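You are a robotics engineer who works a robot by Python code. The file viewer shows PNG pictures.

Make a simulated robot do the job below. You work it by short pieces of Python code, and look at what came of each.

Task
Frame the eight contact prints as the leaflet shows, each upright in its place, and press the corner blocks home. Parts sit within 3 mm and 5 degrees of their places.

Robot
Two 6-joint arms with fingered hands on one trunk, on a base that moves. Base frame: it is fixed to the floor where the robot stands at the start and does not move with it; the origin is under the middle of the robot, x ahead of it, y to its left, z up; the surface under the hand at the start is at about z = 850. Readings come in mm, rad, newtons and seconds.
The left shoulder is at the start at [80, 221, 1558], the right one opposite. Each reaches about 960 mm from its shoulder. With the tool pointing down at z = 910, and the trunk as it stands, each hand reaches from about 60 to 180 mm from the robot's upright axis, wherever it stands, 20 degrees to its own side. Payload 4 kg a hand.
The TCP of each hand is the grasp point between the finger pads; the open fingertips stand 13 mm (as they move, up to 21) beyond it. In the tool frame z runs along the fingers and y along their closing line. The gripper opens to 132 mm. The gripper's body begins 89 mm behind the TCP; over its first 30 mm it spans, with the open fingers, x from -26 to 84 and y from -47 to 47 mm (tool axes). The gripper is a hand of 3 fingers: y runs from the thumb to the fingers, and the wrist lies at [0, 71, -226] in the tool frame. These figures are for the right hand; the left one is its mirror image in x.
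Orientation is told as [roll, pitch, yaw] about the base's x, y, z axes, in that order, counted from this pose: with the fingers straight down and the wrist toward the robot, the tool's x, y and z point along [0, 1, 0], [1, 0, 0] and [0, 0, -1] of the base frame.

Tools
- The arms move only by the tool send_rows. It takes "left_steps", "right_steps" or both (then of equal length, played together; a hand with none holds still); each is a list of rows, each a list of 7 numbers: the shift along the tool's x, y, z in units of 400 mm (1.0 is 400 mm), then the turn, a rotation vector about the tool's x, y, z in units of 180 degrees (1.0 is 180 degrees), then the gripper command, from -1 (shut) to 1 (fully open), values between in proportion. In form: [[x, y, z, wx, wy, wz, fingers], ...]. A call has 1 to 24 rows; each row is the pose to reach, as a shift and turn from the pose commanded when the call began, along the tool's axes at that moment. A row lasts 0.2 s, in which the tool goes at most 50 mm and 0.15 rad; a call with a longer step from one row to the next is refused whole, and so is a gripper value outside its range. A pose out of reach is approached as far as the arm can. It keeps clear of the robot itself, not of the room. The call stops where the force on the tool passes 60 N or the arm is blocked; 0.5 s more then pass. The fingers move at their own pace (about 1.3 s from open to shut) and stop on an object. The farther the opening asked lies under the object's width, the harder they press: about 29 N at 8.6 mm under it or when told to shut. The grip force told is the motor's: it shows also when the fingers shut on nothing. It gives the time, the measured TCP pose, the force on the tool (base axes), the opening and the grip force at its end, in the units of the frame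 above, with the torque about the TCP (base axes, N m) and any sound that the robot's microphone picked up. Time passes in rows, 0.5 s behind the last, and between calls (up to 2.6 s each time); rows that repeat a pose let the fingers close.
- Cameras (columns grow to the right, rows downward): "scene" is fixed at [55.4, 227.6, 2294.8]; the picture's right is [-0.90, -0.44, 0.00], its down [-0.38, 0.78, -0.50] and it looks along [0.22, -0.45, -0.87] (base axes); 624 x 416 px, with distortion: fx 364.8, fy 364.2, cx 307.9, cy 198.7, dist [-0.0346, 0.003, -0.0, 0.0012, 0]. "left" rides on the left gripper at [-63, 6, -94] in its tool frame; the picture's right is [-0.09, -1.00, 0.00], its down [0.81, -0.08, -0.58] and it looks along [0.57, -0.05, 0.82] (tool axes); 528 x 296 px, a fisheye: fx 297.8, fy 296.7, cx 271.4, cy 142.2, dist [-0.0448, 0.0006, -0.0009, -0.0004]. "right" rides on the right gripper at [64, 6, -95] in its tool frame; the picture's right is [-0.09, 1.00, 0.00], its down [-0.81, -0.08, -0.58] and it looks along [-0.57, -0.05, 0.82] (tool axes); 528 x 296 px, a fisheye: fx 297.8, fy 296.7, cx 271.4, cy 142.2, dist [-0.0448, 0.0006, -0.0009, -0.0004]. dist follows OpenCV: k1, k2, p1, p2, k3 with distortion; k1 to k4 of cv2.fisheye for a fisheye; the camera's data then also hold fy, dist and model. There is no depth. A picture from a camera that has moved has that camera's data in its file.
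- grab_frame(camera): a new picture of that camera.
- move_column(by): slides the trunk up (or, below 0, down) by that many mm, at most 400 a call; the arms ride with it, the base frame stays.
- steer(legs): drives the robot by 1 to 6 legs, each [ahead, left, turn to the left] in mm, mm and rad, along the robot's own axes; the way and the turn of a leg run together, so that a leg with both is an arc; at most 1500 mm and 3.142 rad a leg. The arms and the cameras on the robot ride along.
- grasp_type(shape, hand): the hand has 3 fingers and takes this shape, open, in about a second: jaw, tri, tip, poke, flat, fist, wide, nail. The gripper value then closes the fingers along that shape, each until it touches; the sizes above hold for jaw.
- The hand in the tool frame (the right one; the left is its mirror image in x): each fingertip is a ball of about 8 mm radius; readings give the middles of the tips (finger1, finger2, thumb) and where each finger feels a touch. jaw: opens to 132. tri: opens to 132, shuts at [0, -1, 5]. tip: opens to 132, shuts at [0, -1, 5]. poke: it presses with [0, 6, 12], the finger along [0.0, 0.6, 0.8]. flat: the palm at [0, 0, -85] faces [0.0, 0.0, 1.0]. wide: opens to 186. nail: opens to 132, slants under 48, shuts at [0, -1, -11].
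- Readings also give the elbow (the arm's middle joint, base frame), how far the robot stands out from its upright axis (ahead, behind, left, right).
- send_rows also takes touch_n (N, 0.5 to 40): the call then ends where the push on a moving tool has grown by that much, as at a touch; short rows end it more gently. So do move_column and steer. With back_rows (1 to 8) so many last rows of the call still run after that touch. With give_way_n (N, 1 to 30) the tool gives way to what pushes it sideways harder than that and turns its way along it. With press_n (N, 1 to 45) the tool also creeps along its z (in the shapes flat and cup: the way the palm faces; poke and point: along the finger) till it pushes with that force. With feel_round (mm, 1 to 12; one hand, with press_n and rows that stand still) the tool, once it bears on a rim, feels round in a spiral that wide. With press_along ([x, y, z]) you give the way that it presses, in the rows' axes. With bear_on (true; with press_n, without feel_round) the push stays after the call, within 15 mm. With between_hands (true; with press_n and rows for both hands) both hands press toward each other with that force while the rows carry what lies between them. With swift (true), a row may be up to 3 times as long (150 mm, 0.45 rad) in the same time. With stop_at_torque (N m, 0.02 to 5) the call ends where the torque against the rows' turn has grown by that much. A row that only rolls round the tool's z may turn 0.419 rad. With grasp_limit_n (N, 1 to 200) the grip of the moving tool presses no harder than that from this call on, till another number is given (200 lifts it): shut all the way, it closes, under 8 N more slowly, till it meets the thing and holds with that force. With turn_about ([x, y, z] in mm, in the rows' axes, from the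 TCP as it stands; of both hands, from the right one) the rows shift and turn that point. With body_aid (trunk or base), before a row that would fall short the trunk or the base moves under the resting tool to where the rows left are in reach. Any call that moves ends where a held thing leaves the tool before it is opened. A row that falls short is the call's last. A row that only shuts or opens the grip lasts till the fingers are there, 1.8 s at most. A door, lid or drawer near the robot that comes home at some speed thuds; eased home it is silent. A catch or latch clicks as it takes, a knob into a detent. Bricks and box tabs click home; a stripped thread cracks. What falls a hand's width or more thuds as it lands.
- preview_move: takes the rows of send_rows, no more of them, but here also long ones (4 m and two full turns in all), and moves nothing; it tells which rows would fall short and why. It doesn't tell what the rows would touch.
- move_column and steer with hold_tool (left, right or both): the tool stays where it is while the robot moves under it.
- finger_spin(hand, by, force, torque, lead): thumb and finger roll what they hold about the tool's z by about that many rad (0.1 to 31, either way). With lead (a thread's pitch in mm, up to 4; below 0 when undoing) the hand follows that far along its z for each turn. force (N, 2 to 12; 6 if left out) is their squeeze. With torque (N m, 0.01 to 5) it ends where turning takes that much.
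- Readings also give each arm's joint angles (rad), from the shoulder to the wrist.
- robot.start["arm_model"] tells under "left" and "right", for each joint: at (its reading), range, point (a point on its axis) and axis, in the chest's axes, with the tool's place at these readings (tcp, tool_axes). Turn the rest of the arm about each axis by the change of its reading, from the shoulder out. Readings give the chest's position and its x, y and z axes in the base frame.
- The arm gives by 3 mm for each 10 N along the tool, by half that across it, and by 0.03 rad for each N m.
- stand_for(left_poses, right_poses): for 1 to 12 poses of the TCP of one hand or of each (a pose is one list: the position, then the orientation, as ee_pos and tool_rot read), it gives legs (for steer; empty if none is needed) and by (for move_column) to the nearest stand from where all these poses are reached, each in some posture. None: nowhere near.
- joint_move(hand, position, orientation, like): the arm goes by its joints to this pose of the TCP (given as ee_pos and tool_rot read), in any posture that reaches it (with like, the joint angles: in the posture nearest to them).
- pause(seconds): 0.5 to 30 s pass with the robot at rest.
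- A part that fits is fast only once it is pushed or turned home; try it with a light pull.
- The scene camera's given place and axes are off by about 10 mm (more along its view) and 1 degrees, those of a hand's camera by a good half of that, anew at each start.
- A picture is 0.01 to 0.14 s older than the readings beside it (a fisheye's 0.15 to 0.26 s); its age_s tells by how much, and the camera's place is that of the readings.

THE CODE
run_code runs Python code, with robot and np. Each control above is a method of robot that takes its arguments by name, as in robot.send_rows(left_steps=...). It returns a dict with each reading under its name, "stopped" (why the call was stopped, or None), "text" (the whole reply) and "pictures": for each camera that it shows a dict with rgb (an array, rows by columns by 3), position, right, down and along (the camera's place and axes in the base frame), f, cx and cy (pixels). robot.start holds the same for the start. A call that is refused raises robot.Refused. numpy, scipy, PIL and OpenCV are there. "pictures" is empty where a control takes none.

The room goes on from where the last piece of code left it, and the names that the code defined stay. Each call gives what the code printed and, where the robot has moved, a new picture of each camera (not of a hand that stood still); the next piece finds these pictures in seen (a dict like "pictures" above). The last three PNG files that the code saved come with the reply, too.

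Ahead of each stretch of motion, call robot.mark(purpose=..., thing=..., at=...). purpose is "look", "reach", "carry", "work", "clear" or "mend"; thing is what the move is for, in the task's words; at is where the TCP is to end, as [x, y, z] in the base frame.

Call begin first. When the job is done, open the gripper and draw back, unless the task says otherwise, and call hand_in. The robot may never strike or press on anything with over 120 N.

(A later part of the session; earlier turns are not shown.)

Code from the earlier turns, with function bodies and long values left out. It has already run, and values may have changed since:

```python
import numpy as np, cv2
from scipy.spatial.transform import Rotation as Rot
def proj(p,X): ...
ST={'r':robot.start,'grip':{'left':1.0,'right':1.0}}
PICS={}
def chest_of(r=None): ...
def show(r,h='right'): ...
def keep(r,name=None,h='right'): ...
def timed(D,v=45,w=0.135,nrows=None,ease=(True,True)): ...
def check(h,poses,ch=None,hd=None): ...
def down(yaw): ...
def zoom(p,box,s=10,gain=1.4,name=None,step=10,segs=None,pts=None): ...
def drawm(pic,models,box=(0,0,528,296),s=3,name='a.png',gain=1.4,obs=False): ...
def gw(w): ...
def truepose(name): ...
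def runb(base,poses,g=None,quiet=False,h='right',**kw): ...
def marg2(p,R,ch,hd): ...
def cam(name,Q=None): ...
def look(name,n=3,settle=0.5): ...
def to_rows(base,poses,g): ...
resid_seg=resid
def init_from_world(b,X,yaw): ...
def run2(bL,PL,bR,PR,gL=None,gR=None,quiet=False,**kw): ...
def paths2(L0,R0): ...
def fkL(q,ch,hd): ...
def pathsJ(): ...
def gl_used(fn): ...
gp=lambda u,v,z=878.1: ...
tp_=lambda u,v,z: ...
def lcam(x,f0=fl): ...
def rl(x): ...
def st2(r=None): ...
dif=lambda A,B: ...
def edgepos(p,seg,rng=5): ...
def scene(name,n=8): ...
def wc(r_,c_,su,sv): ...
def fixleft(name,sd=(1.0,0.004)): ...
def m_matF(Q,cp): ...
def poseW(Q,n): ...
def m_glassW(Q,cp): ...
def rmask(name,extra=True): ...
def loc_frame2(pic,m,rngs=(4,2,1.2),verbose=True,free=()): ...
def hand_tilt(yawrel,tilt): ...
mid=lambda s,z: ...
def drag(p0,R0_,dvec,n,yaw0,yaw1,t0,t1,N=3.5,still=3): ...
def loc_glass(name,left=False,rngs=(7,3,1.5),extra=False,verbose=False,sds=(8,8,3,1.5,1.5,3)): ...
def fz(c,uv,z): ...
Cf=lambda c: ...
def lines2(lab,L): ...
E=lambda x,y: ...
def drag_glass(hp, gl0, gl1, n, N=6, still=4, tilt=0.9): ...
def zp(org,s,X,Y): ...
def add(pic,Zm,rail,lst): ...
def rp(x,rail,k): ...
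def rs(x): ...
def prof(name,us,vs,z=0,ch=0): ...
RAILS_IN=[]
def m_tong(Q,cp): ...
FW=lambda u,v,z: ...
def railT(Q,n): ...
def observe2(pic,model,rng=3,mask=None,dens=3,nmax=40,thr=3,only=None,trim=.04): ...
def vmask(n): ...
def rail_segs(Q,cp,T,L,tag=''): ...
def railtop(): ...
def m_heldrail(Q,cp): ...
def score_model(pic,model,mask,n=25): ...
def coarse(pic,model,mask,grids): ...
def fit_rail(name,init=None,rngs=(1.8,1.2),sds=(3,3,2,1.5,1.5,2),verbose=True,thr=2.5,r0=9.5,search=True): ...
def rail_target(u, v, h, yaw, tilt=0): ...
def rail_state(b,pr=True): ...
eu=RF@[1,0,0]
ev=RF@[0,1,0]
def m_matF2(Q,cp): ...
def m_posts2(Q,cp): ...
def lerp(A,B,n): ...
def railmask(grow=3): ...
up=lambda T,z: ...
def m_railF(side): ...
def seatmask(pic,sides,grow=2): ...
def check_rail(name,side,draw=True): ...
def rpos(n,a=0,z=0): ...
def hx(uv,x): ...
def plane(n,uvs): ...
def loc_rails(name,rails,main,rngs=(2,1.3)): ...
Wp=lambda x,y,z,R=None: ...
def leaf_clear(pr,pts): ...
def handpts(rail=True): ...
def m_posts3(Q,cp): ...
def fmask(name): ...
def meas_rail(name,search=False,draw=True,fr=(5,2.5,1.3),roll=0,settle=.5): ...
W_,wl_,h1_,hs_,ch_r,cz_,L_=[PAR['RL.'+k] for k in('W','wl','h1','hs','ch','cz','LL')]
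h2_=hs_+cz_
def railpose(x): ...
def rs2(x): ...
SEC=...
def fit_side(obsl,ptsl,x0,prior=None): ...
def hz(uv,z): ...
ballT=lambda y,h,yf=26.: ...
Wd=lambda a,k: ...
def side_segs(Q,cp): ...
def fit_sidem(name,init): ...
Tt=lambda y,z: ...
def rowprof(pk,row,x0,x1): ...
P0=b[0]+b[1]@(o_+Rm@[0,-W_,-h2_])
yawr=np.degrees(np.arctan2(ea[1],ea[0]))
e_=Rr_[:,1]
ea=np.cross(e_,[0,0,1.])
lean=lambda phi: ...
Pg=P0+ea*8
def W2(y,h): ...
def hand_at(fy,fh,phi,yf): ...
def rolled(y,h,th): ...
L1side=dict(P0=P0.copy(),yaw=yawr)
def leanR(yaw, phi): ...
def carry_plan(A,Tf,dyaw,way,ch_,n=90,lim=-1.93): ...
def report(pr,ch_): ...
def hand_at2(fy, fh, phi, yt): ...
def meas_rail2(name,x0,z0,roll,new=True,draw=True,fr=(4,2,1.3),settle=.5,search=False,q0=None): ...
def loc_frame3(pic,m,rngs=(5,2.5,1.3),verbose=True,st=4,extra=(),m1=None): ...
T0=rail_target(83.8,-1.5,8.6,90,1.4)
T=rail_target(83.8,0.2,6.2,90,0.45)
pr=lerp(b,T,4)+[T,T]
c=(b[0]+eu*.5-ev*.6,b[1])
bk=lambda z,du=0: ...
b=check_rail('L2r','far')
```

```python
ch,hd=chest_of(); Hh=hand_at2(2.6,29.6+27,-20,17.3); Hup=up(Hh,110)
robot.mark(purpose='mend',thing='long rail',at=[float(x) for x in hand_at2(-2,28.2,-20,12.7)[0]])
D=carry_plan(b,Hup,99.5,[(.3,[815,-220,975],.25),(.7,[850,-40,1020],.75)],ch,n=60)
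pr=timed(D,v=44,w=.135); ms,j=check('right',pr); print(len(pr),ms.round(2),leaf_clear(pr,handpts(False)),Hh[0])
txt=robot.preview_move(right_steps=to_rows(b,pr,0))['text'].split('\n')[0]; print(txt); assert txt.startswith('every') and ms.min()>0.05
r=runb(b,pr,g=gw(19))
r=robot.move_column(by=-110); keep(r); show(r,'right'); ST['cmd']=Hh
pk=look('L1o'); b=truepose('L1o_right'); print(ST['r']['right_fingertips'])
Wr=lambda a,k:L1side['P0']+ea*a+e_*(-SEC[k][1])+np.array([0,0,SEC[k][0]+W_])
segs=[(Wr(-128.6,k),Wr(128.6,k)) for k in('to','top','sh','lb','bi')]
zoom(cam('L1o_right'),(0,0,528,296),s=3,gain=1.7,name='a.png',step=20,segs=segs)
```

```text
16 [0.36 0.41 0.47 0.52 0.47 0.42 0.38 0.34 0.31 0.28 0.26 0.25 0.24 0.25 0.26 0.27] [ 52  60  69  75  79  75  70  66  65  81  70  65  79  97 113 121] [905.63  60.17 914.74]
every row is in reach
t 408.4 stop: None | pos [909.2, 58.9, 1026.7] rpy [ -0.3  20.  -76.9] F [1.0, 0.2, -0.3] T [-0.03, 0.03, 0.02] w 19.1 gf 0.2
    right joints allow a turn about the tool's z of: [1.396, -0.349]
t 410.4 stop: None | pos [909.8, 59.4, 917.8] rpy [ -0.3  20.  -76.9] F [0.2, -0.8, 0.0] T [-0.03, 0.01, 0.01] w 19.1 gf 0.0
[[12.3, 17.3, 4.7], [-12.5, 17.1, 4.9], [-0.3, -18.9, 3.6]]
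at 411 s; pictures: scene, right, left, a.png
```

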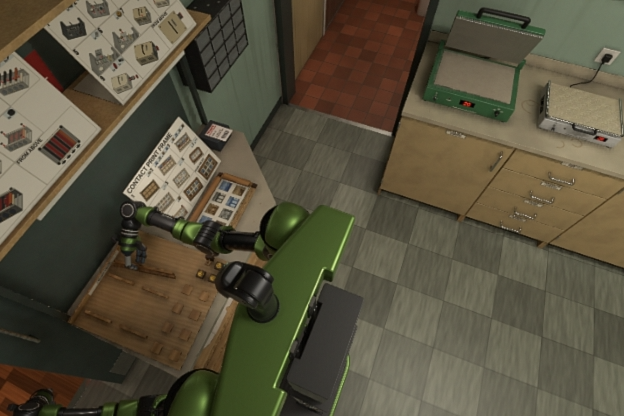

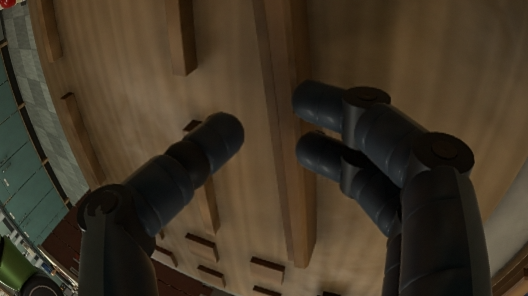

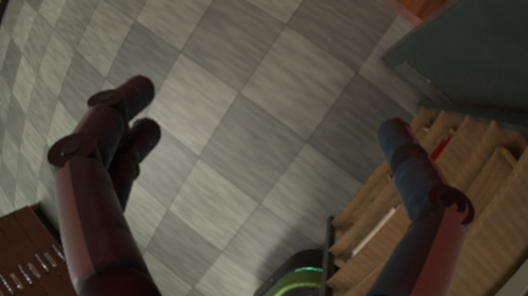

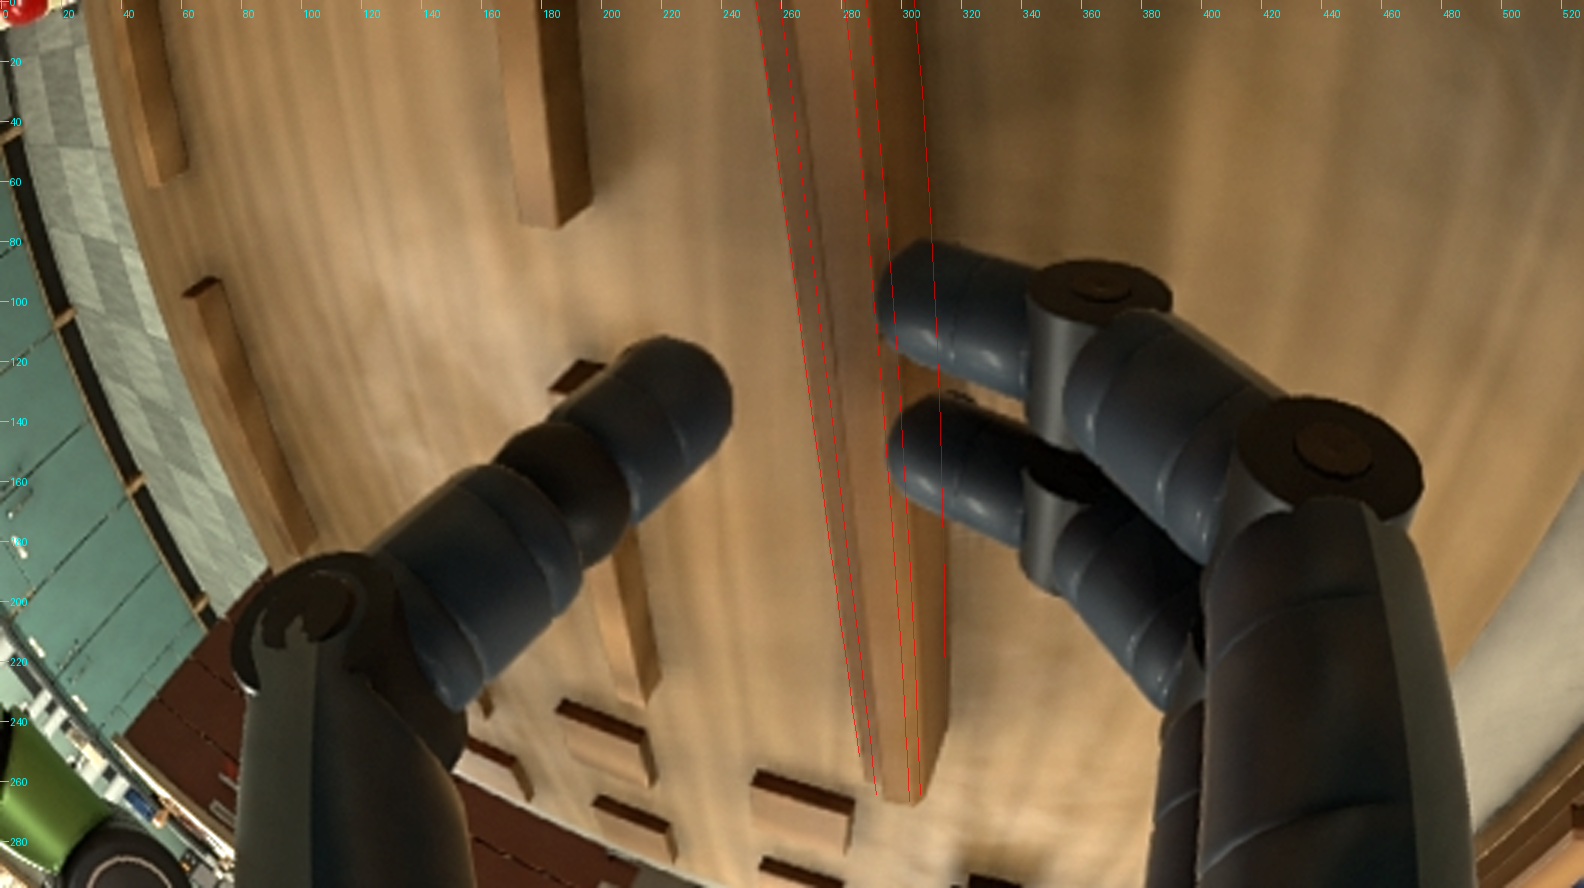

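```python
for row in (3,30,60,200,225): print(row,rowprof(pk,row,245,325))
zoom(pk,(240,0,320,70),s=14,gain=1.9,name='a.png'); zoom(pk,(265,200,335,280),s=12,gain=1.9,name='b.png')
for k in('to','top','sh','lb','bi'):
    uv=proj(cam('L1o_right'),np.array([Wr(a,k) for a in np.linspace(-128,128,200)])); o=np.argsort(uv[:,1]); print(k,np.interp([3,30,60,200,225],uv[o,1],uv[o,0]).round(1))
```

```text
3 [(252, 10), (264, 9), (282, 4), (290, 8), (306, 5), (312, 3)]
30 [(256, 14), (265, 2), (268, 6), (285, 8), (291, 5), (308, 4)]
60 [(260, 11), (269, 4), (271, 5), (288, 8), (294, 6), (322, 2)]
200 [(279, 13), (285, 2), (288, 9), (299, 3), (305, 9), (314, 3), (316, 8)]
225 [(249, 3), (278, 4), (283, 13), (290, 13), (301, 4), (306, 13), (312, 3), (316, 20)]
to [304.8 307.  309.1 314.5 314.7]
top [288.8 291.4 294.1 303.7 304.9]
sh [281.6 284.5 287.4 298.9 300.5]
lb [259.9 263.4 267.2 284.3 287.2]
bi [252.1 255.7 259.8 279.  282.4]
at 411 s; pictures: a.png, b.png
```

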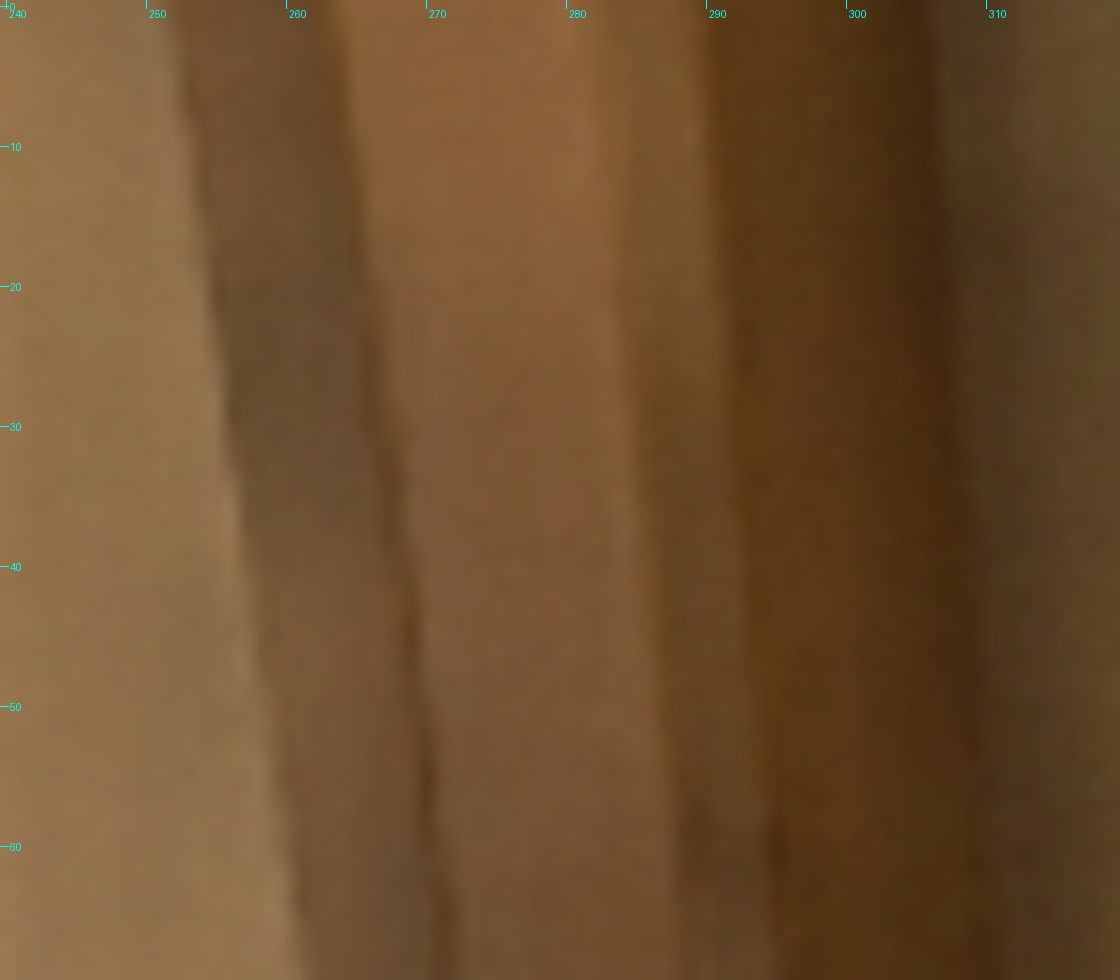

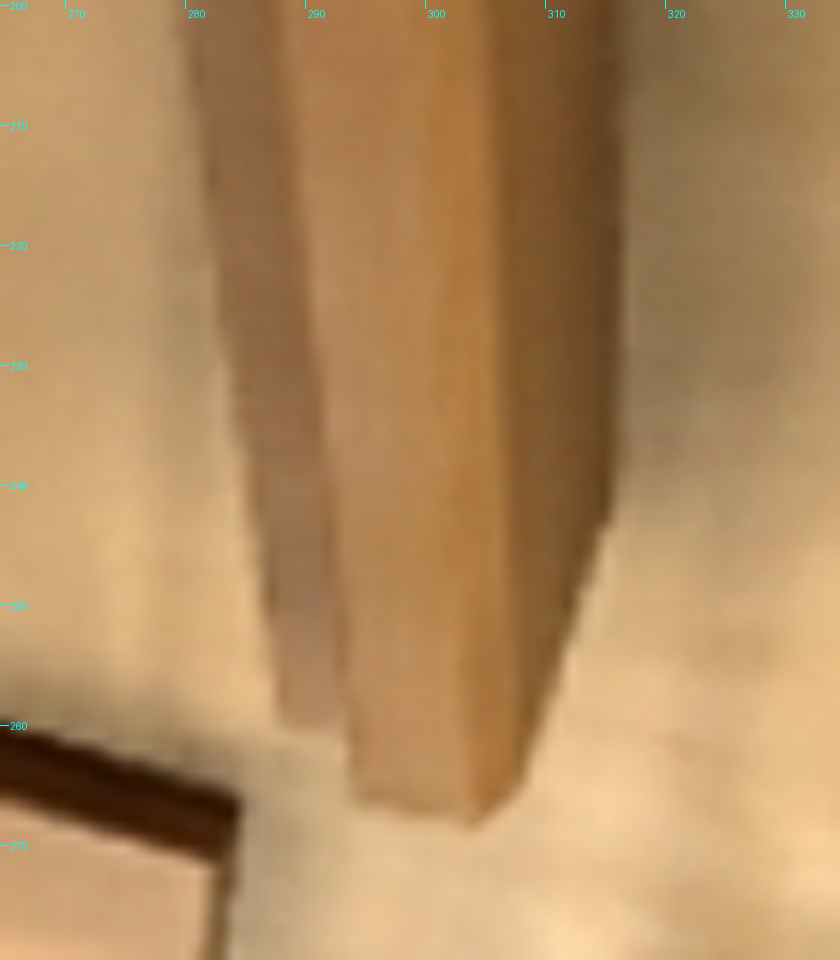

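```python
G=hand_at2(1.8,30.0,-20,18.9)
pr=[(np.r_[G[0][:2],b[0][2]+(G[0][2]-b[0][2])*t],G[1]) for t in(.08,.25,.5,.72,.88,.97,1,1)]
r=runb(b,pr); ST['cmd']=G
pk=look('L1p'); b=truepose('L1p_right'); print(b[0]-G[0])
def ballpos(b,tip): X=b[0]+b[1]@np.array(tip,float)-Pg; return round(float(X@e_),1),round(float(X[2]),1)
print([ballpos(b,t) for t in ST['r']['right_fingertips']],ST['r']['right_contact_force'])
zoom(cam('L1p_right'),(130,0,430,296),s=4,gain=1.9,name='a.png',step=20,segs=segs)
```

```text
t 413.4 stop: None | pos [905.8, 55.6, 887.8] rpy [  0.1  20.5 -76.4] F [0.3, 0.1, -0.7] T [0.01, 0.01, -0.02] w 19.1 gf 0.0
    right joints allow a turn about the tool's z of: [1.396, -0.175]
[-0.29 -2.04  0.24]
[(-33.7, 16.7), (-33.4, 16.6), (-0.1, 30.4)] [-0.1, 0.5, -0.1]
at 414 s; pictures: scene, right, a.png
```

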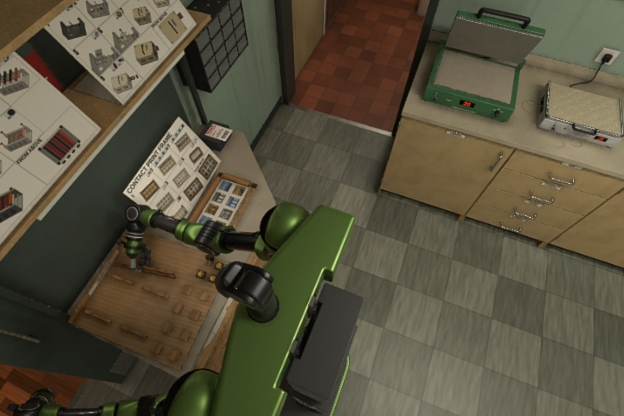

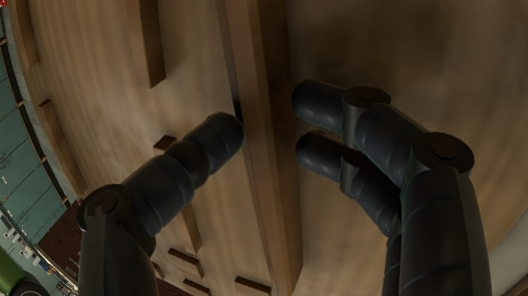

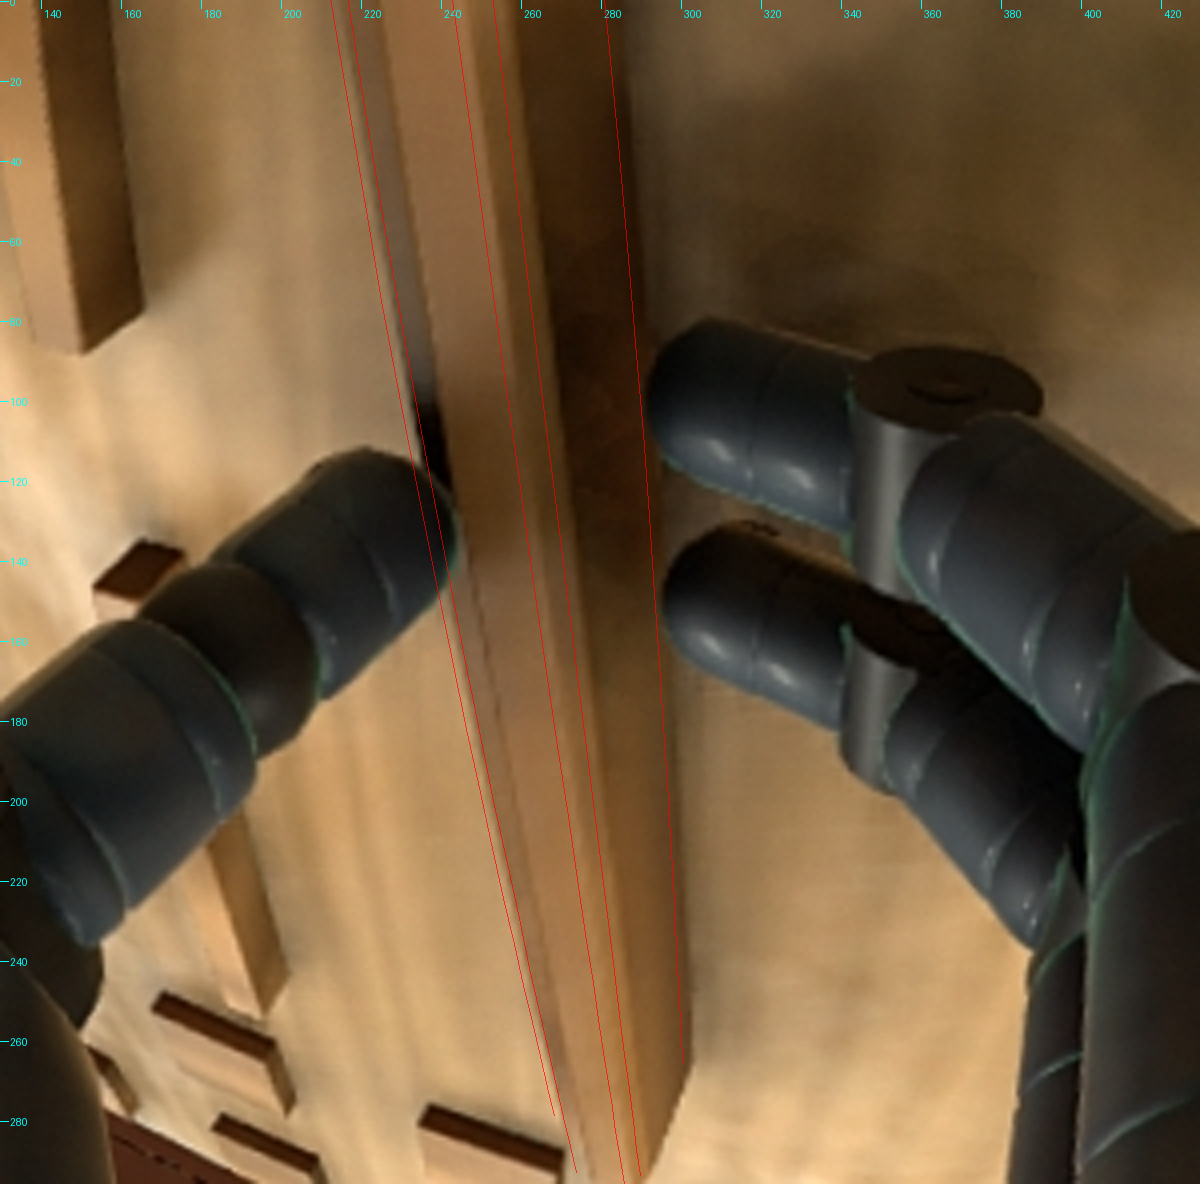

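```python
r=runb(b,[b],g=-1,grasp_limit_n=10)
pk=look('L1q',settle=0); print(ST['r']['right_fingertips'])
zoom(cam('L1q_right'),(130,0,430,296),s=4,gain=1.9,name='a.png',step=20,segs=segs)
for row in (3,60,225): print(row,rowprof(pk,row,205,325),'\n  ',rowprof(PICS['L1p_right'],row,205,325))
```

```text
t 415.1 stop: None | pos [905.6, 55.6, 887.7] rpy [  0.   20.5 -76.4] F [0.2, -0.2, -0.2] T [0.0, 0.0, -0.04] w 9.3 gf 10.4
    right_touch: [[12.2, 4.8, 7.4], [-11.8, 4.8, 6.0], [0.4, -8.0, 4.0]]
    right joints allow a turn about the tool's z of: [1.396, -0.175]
[[12.4, 10.5, 4.9], [-12.4, 11.0, 5.2], [0.3, -14.3, 4.1]]
3 [(212, 11), (225, 9), (246, 7), (249, 3), (257, 9), (285, 2), (288, 3), (292, 3)] 
   [(209, 3), (215, 6), (225, 9), (246, 7), (256, 8), (258, 9), (285, 3), (292, 3)]
60 [(222, 15), (233, 10), (254, 14), (264, 10), (286, 6)] 
   [(208, 2), (225, 10), (234, 10), (254, 13), (264, 10), (290, 6)]
225 [(212, 5), (226, 3), (255, 15), (263, 9), (276, 6), (283, 9), (291, 2), (293, 2), (298, 9), (304, 5)] 
   [(212, 4), (222, 3), (226, 3), (257, 15), (264, 5), (278, 4), (284, 7), (301, 11), (307, 3)]
at 415 s; pictures: scene, right, a.png
```

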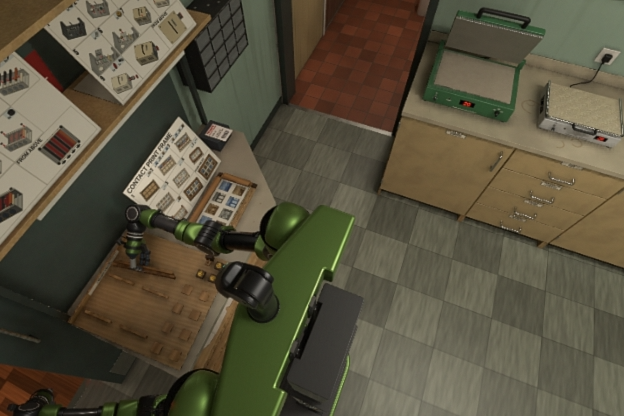

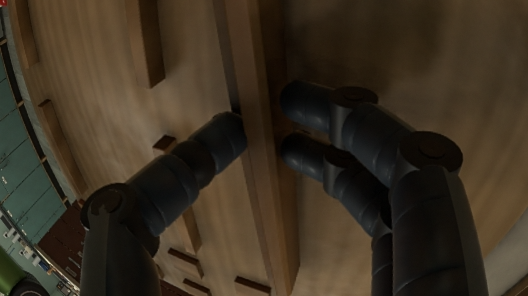

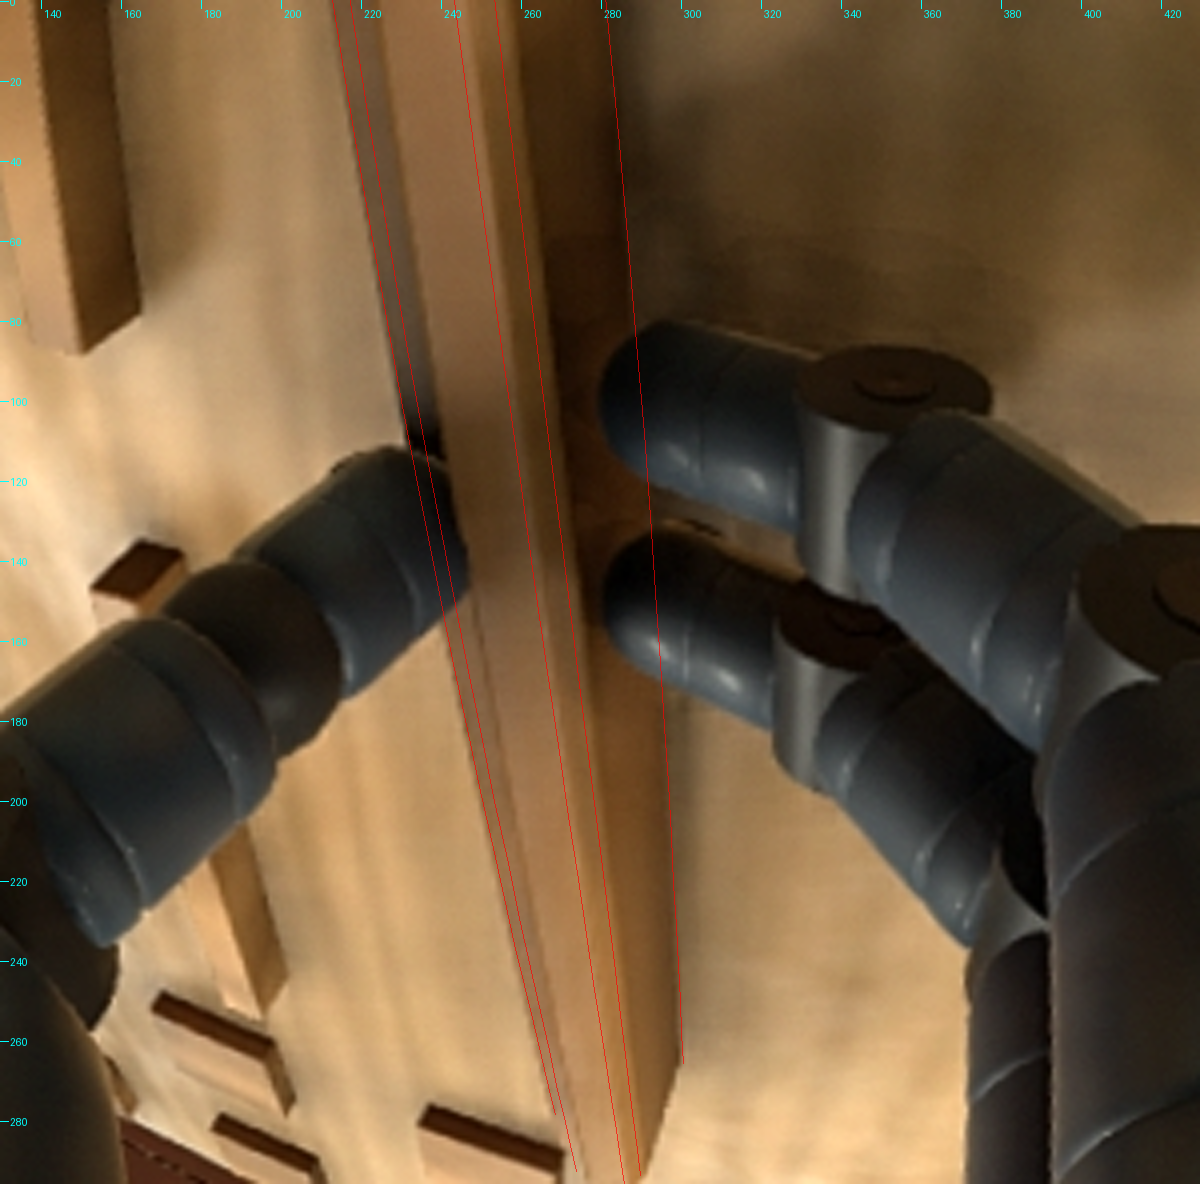

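```python
b=truepose('L1q_right'); Pv=W2(.4,.8)
def rot_about(b,th,lift): 
    Rq=Rot.from_rotvec(-ea*np.radians(th)).as_matrix(); return (Pv+Rq@(b[0]-Pv)+[0,0,lift],Rq@b[1])
ths=[2,6,12,19,26,33,40,47,53,58,61,62]
pr=[rot_about(b,t,min(1.8,t*.3)) for t in ths]
print(check('right',pr)[0].round(2)); txt=robot.preview_move(right_steps=to_rows(b,pr,-1))['text'].split('\n')[0]; print(txt); assert txt.startswith('every')
r=runb(b,pr); ST['cmd']=pr[-1]
pk=look('L1r',settle=0); b=truepose('L1r_right'); print([ballpos(b,t) for t in ST['r']['right_fingertips']])
zoom(pk,(0,0,528,296),s=3,gain=1.7,name='a.png',step=20)
for row in (3,60,225): print(row,rowprof(pk,row,205,325))
```

```text
[0.31 0.31 0.3  0.3  0.31 0.31 0.32 0.34 0.36 0.39 0.41 0.42]
every row is in reach
t 417.9 stop: None | pos [895.6, 89.6, 891.7] rpy [  0.2 -41.5 -76.4] F [-0.6, 0.6, -0.6] T [0.01, 0.0, 0.01] w 9.2 gf 10.1
    right_touch: [[11.5, 5.2, 6.6], [-12.2, 4.8, 6.2], [-0.1, -9.1, 6.4]]
    right joints allow a turn about the tool's z of: [1.222, -0.175]
[(5.8, 34.4), (6.5, 35.8), (25.5, 20.4)]
3 [(206, 2), (213, 3), (227, 10), (252, 14), (260, 10), (279, 14), (310, 2), (318, 2)]
60 [(222, 10), (235, 6), (237, 12), (256, 3), (260, 11), (267, 6), (285, 19), (308, 2)]
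225 [(225, 3), (228, 2), (240, 3), (246, 4), (256, 8), (264, 3), (266, 10), (281, 10), (285, 3), (287, 6), (295, 3), (298, 10), (303, 2), (306, 4), (313, 5), (318, 5)]
at 418 s; pictures: scene, right, a.png
```

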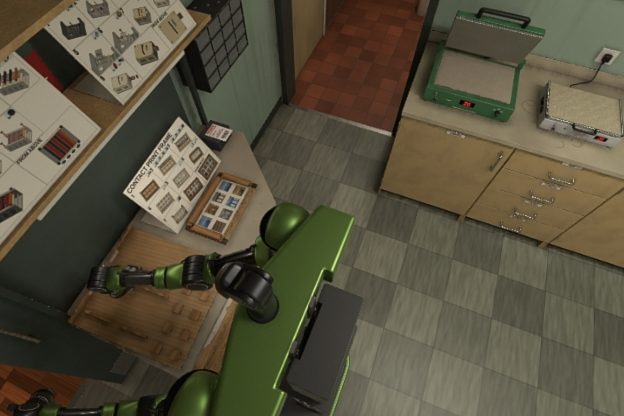

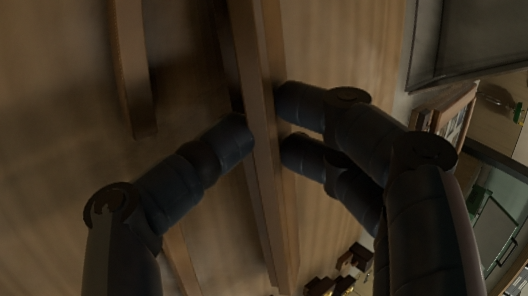

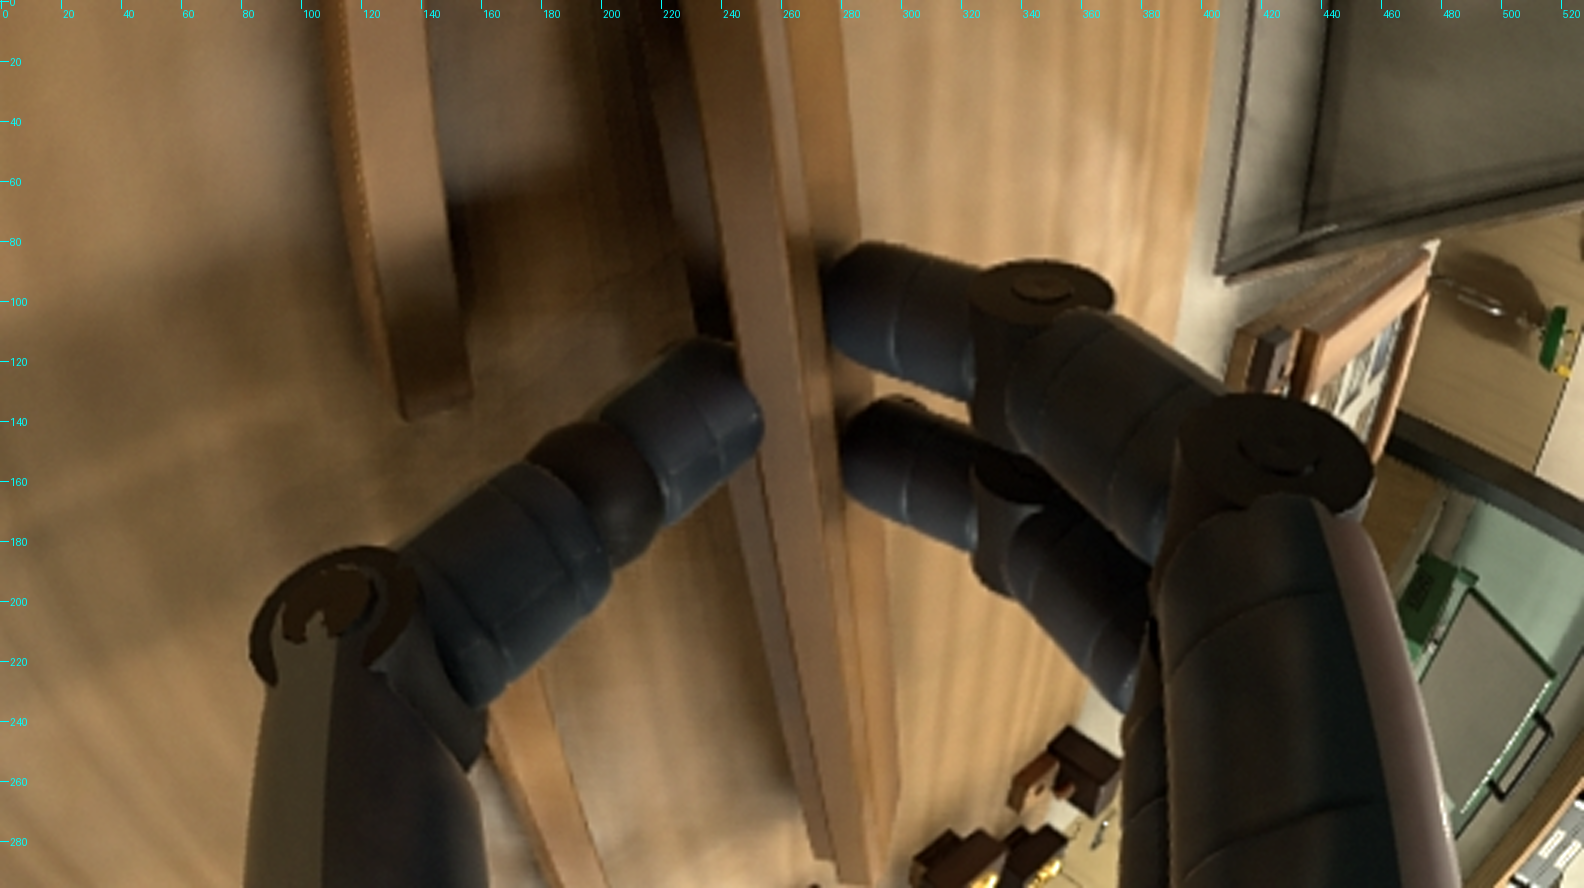

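```python
SEC['lb']=(W_,9.4); SEC['ic']=(wl_,9.4)
ob=[('bi',213,3),('lb',227.3,3),('sh',252,3),('top',260,3),('to',279,3),('bi',222,60),('lb',236.7,60),('sh',260,60),('top',267,60),('to',285,60),('bi',256,225),('lb',266,225),('sh',281,225),('top',286.5,225),('to',298,225)]
xs=fit_side(ob,[(-L_,'bi',271,285.5)],[-8,4,14,-80,0,0])
o_,Rm=railpose(xs); Rw=b[1]@Rm; print('theta',90-np.degrees(np.arccos(Rw[2,2])))
for k in('bo','bi','lb','to'): print(k,[ballpos(b,o_+Rm@[a,SEC[k][0],SEC[k][1]-h2_]) for a in(-130,0,130)])
```

```text
[ 0.2  5.3 10.2 77.2 -0.8 -0.3] [-0.   0.2  0.3 -0.9  0.2 -0.7  0.7  0.8 -0.8  0.4 -0.4  0.5 -0.1 -0.3  0.  -0.1  0. ]
bo [[-130.1, -9.5, 27.6], [0.2, -10.1, 29.5], [129.9, -10.7, 31.3]]
so [[-130.0, 7.2, 23.8], [0.3, 6.7, 25.7], [130.0, 6.1, 27.5]]
to [[-129.9, 8.7, 20.8], [0.3, 8.1, 22.6], [130.1, 7.5, 24.5]]
top [[-129.6, 3.0, -4.2], [0.7, 2.4, -2.3], [130.4, 1.9, -0.5]]
sh [[-129.6, 0.4, -6.3], [0.7, -0.2, -4.4], [130.4, -0.8, -2.6]]
lb [[-129.6, -7.2, -4.5], [0.6, -7.8, -2.7], [130.4, -8.4, -0.8]]
ic [[-129.7, -4.9, 5.6], [0.5, -5.5, 7.5], [130.2, -6.1, 9.3]]
bi [[-129.8, -14.1, 7.7], [0.4, -14.6, 9.6], [130.2, -15.2, 11.4]]
theta 54.44057292442949
bo [(5.1, 4.8), (4.9, 3.6), (4.7, 2.3)]
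bi [(21.7, 16.7), (21.5, 15.4), (21.3, 14.2)]
lb [(24.7, 30.4), (24.5, 29.1), (24.4, 27.9)]
to [(-4.0, 22.0), (-4.2, 20.8), (-4.3, 19.5)]
at 418 s; pictures: none, as the robot has not moved
```

```python
c0=(b[0]-e_*4.5+[0,0,-4.8],b[1])
pr=lerp(b,c0,3)+[c0]
r=runb(b,pr)
steps=[(21.3,15.3,41,15),(23.5,14.5,36,22),(26.5,14,28,29),(30.5,13.7,20,35),(33,13.7,15,38),(35.5,13.7,10,41),(38.5,14,6,43),(41,14.3,2,43),(43,14.6,0,43),(43,14.6,0,43)]
pr=[hand_at2(y,h,ph,w/2+9.0) for y,h,ph,w in steps]
print([np.round(np.linalg.norm(p1[0]-p0[0]),1) for p0,p1 in zip([c0]+pr,pr)],check('right',pr)[0].min())
r=runb(c0,pr,g=[gw(s[3]) for s in steps]); ST['cmd']=pr[-1]
pk=look('L1s'); b=truepose('L1s_right'); print([ballpos(b,t) for t in ST['r']['right_fingertips']])
zoom(pk,(0,0,528,296),s=3,gain=1.7,name='a.png',step=20)
```

```text
t 418.7 stop: None | pos [897.3, 87.6, 889.8] rpy [  0.4 -41.7 -76.5] F [-0.2, -0.2, 2.8] T [-0.03, 0.02, 0.0] w 9.3 gf 10.3
    right_touch: [[11.1, 4.4, 6.1], [-11.6, 5.2, 5.9], [-0.4, -8.8, 4.6]]
    right joints allow a turn about the tool's z of: [1.222, -0.175]
[np.float64(2.6), np.float64(1.8), np.float64(2.2), np.float64(2.2), np.float64(1.7), np.float64(2.1), np.float64(2.2), np.float64(2.8), np.float64(2.0), np.float64(0.0)] 0.3467314565020445
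t 421.0 stop: None | pos [900.3, 87.0, 879.3] rpy [ -0.3  -0.2 -76.3] F [0.2, -0.7, 0.0] T [0.0, 0.0, 0.0] w 44.4 gf 0.1
    right joints allow a turn about the tool's z of: [1.222, -0.524]
[(-17.4, 12.7), (-18.2, 13.4), (42.9, 14.0)]
at 421 s; pictures: scene, right, a.png
```

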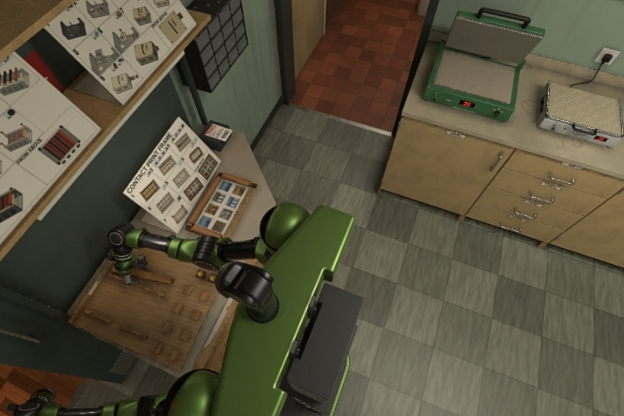

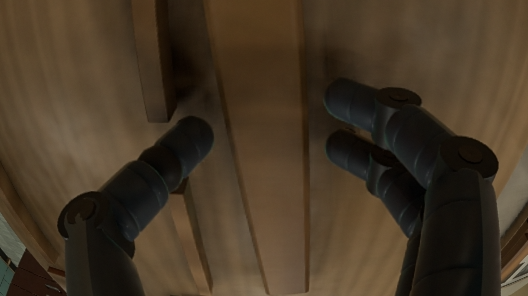

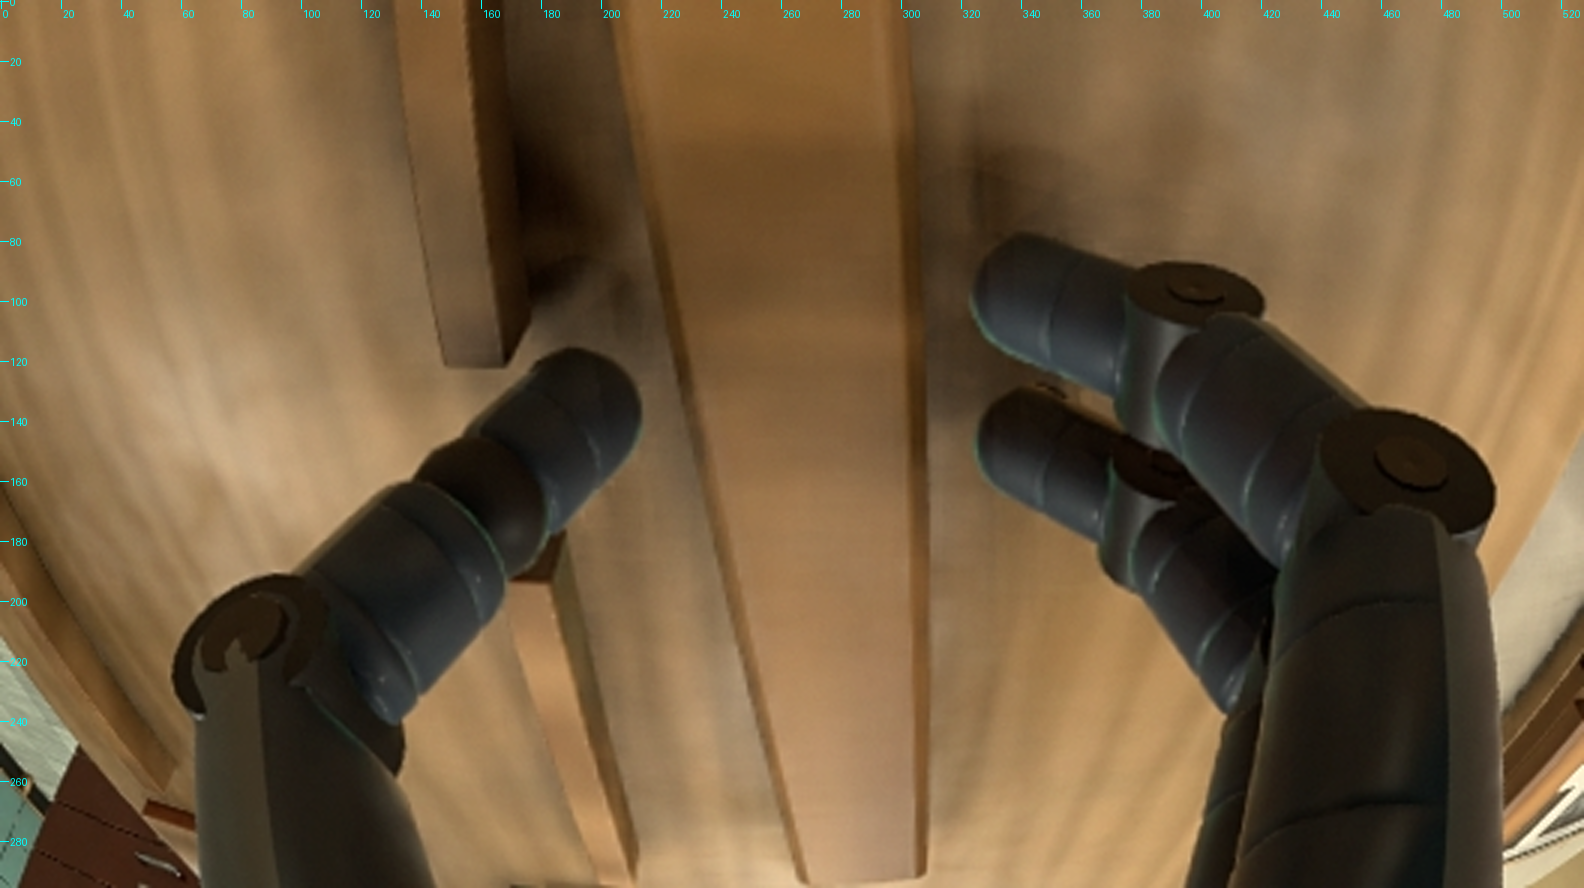

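```python
ini=init_from_world(b,P0+e_*13+[0,0,19.6],yawr); print(np.round(ini,1))
ini[1]=-1
fit_rail('L1s',ini,sds=(3,3,1.5,.3,.3,2)); print(resid_seg('L1s_tool','heldrail'))
drawm('L1s_tool',['heldrail'],box=(130,0,430,296),s=4,name='a.png',gain=1.7)
```

```text
[-9.5 -1.2 -1.5  0.2  0.3  0.2]
cost 61.5 L1/heldrail:168,0.39
Hd.x=-10.30(0.60) Hd.y=-1.06(0.02) Hd.z=-2.22(0.11) Hd.p=0.28(0.27) Hd.q=0.52(0.11) Hd.a=0.56(0.02)
{'s1': (45, 0.28, 0.07), 's-1': (38, 0.16, 0.09), 'et-1': (6, 0.1, 0.2), 't1': (37, 0.01, 0.23), 't-1': (42, -0.08, 0.18)}
at 421 s; pictures: a.png
```

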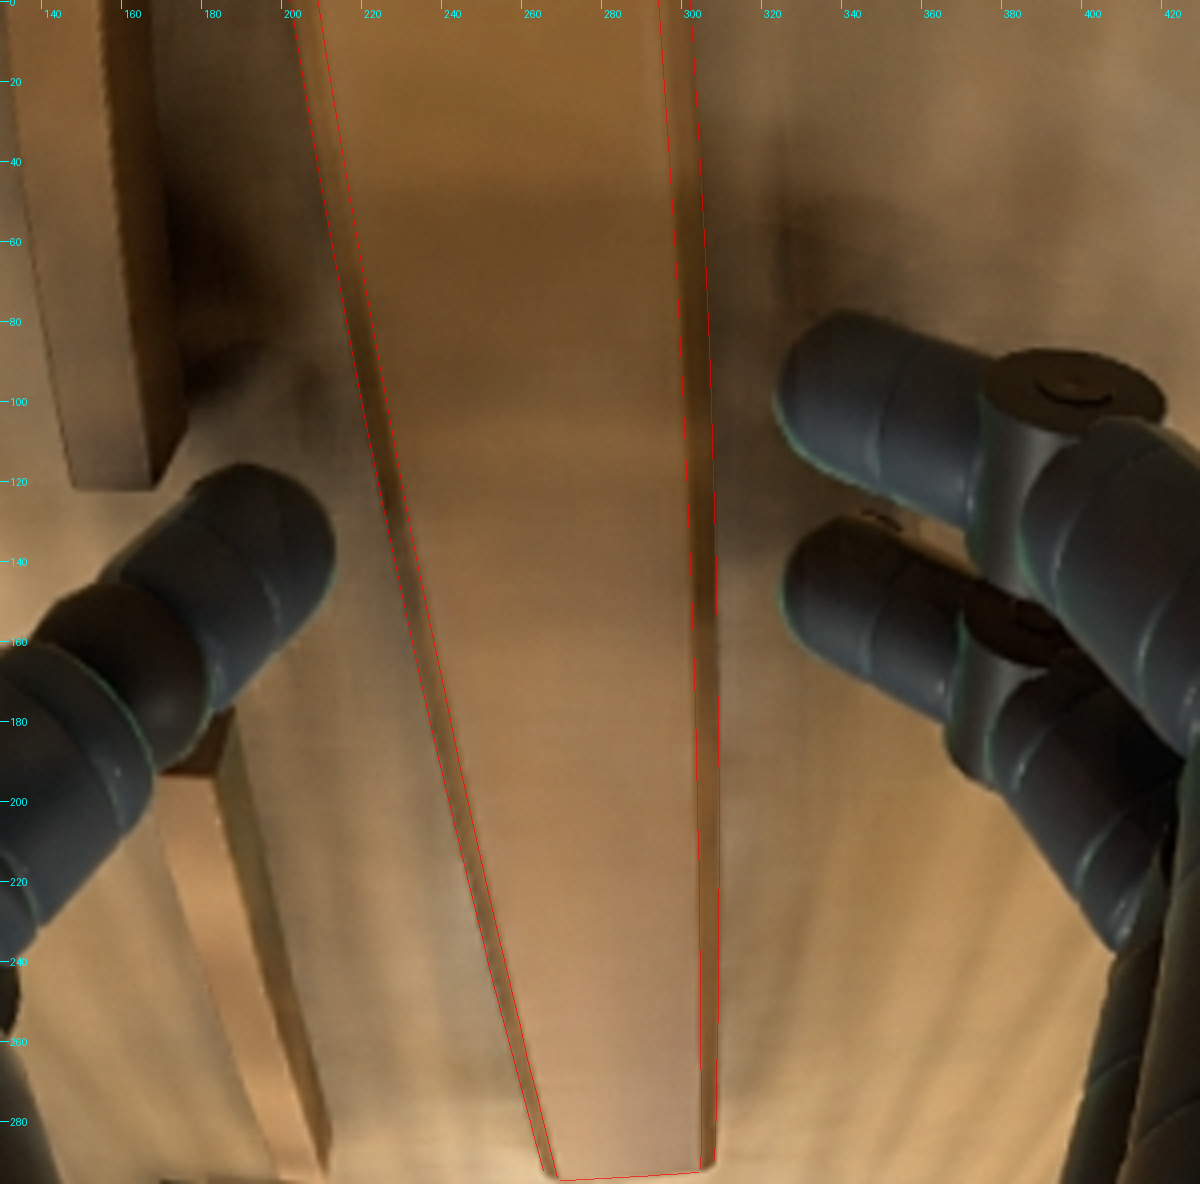

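```python
c2=(b[0]+b[1]@[0,-.8,.5],b[1])
r=runb(b,[c2,c2],g=[gw(38),-1],grasp_limit_n=16); ST['cmd']=c2
pk=look('L1t',settle=0); fit_rail('L1t',[-10.3,-.3,-2.5,0.2,.4,.5],sds=(2,3,1.0,.3,.3,2)); b=truepose('L1t_right'); print(ST['r']['right_fingertips'])
drawm('L1t_tool',['heldrail'],box=(130,0,430,296),s=4,name='a.png',gain=1.7)
ch,hd=chest_of()
BL={'b1':(615,-26.4),'b2':(620,-82.2),'b3':(668.3,-21.1),'fb':(672,-93)}
HO={'fl':(84,145),'fr':(84,-145),'nl':(-84,145),'nr':(-84,-145)}
for cz in (1457,1490,1520,1560):
    c_=[ch[0],ch[1],cz]; print(cz,'near',round(marg2(FW(-84,-10,22),down(-175.6),c_,hd),2))
    for y in (96,-84,-174):
        print('   ',y,' '.join('%s %5.2f'%(k,marg2(np.r_[v,884],down(y),c_,hd)) for k,v in BL.items()),'|',' '.join('%s %5.2f'%(k,marg2(FW(*v,24),down(y-1.6),c_,hd)) for k,v in HO.items()))
```

```text
t 423.1 stop: None | pos [899.3, 86.8, 877.3] rpy [ -0.3  -0.2 -76.3] F [0.3, -0.6, 1.2] T [0.02, 0.0, -0.01] w 27.1 gf 16.6
    right_touch: [[12.4, 17.0, 4.8], [-11.4, 16.5, 4.8], [-0.2, -14.4, 3.6]]
    right joints allow a turn about the tool's z of: [1.222, -0.524]
cost 57.4 L1/heldrail:141,0.49
Hd.x=-10.33(0.78) Hd.y=-0.71(0.03) Hd.z=-3.08(0.13) Hd.p=0.24(0.28) Hd.q=0.47(0.11) Hd.a=0.55(0.02)
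[[12.5, 21.5, 6.0], [-11.3, 21.9, 4.4], [-0.2, -21.1, 3.3]]
1457 near 0.6
    96 b1  0.04 b2  0.14 b3  0.08 fb  0.19 | fl  0.43 fr  0.32 nl  0.32 nr  0.76
    -84 b1  0.25 b2  0.15 b3  0.26 fb  0.15 | fl  0.24 fr -1.00 nl  0.00 nr -0.02
    -174 b1  0.10 b2 -0.13 b3  0.06 fb -0.09 | fl  0.11 fr  0.56 nl  0.22 nr  0.73
1490 near 0.64
    96 b1  0.11 b2  0.21 b3  0.16 fb  0.26 | fl  0.51 fr -1.00 nl  0.40 nr  0.83
    -84 b1  0.33 b2  0.22 b3  0.34 fb  0.22 | fl  0.33 fr -1.00 nl  0.08 nr  0.10
    -174 b1  0.12 b2 -0.13 b3  0.08 fb -0.09 | fl  0.13 fr  0.28 nl  0.24 nr  0.81
1520 near 0.69
    96 b1  0.18 b2  0.28 b3  0.23 fb  0.33 | fl  0.59 fr -1.00 nl  0.46 nr  0.88
    -84 b1  0.39 b2  0.29 b3  0.40 fb  0.29 | fl  0.42 fr -1.00 nl  0.14 nr  0.24
    -174 b1  0.14 b2 -0.13 b3  0.09 fb -0.09 | fl  0.15 fr -1.00 nl  0.27 nr  0.89
1560 near 0.76
    96 b1  0.28 b2  0.37 b3  0.32 fb  0.42 | fl  0.58 fr -1.00 nl  0.56 nr  0.90
    -84 b1  0.48 b2  0.38 b3  0.49 fb  0.38 | fl -1.00 fr -1.00 nl  0.24 nr -1.00
    -174 b1  0.17 b2 -0.12 b3  0.11 fb -0.08 | fl  0.19 fr -1.00 nl  0.31 nr  0.89
at 423 s; pictures: scene, right, a.png
```

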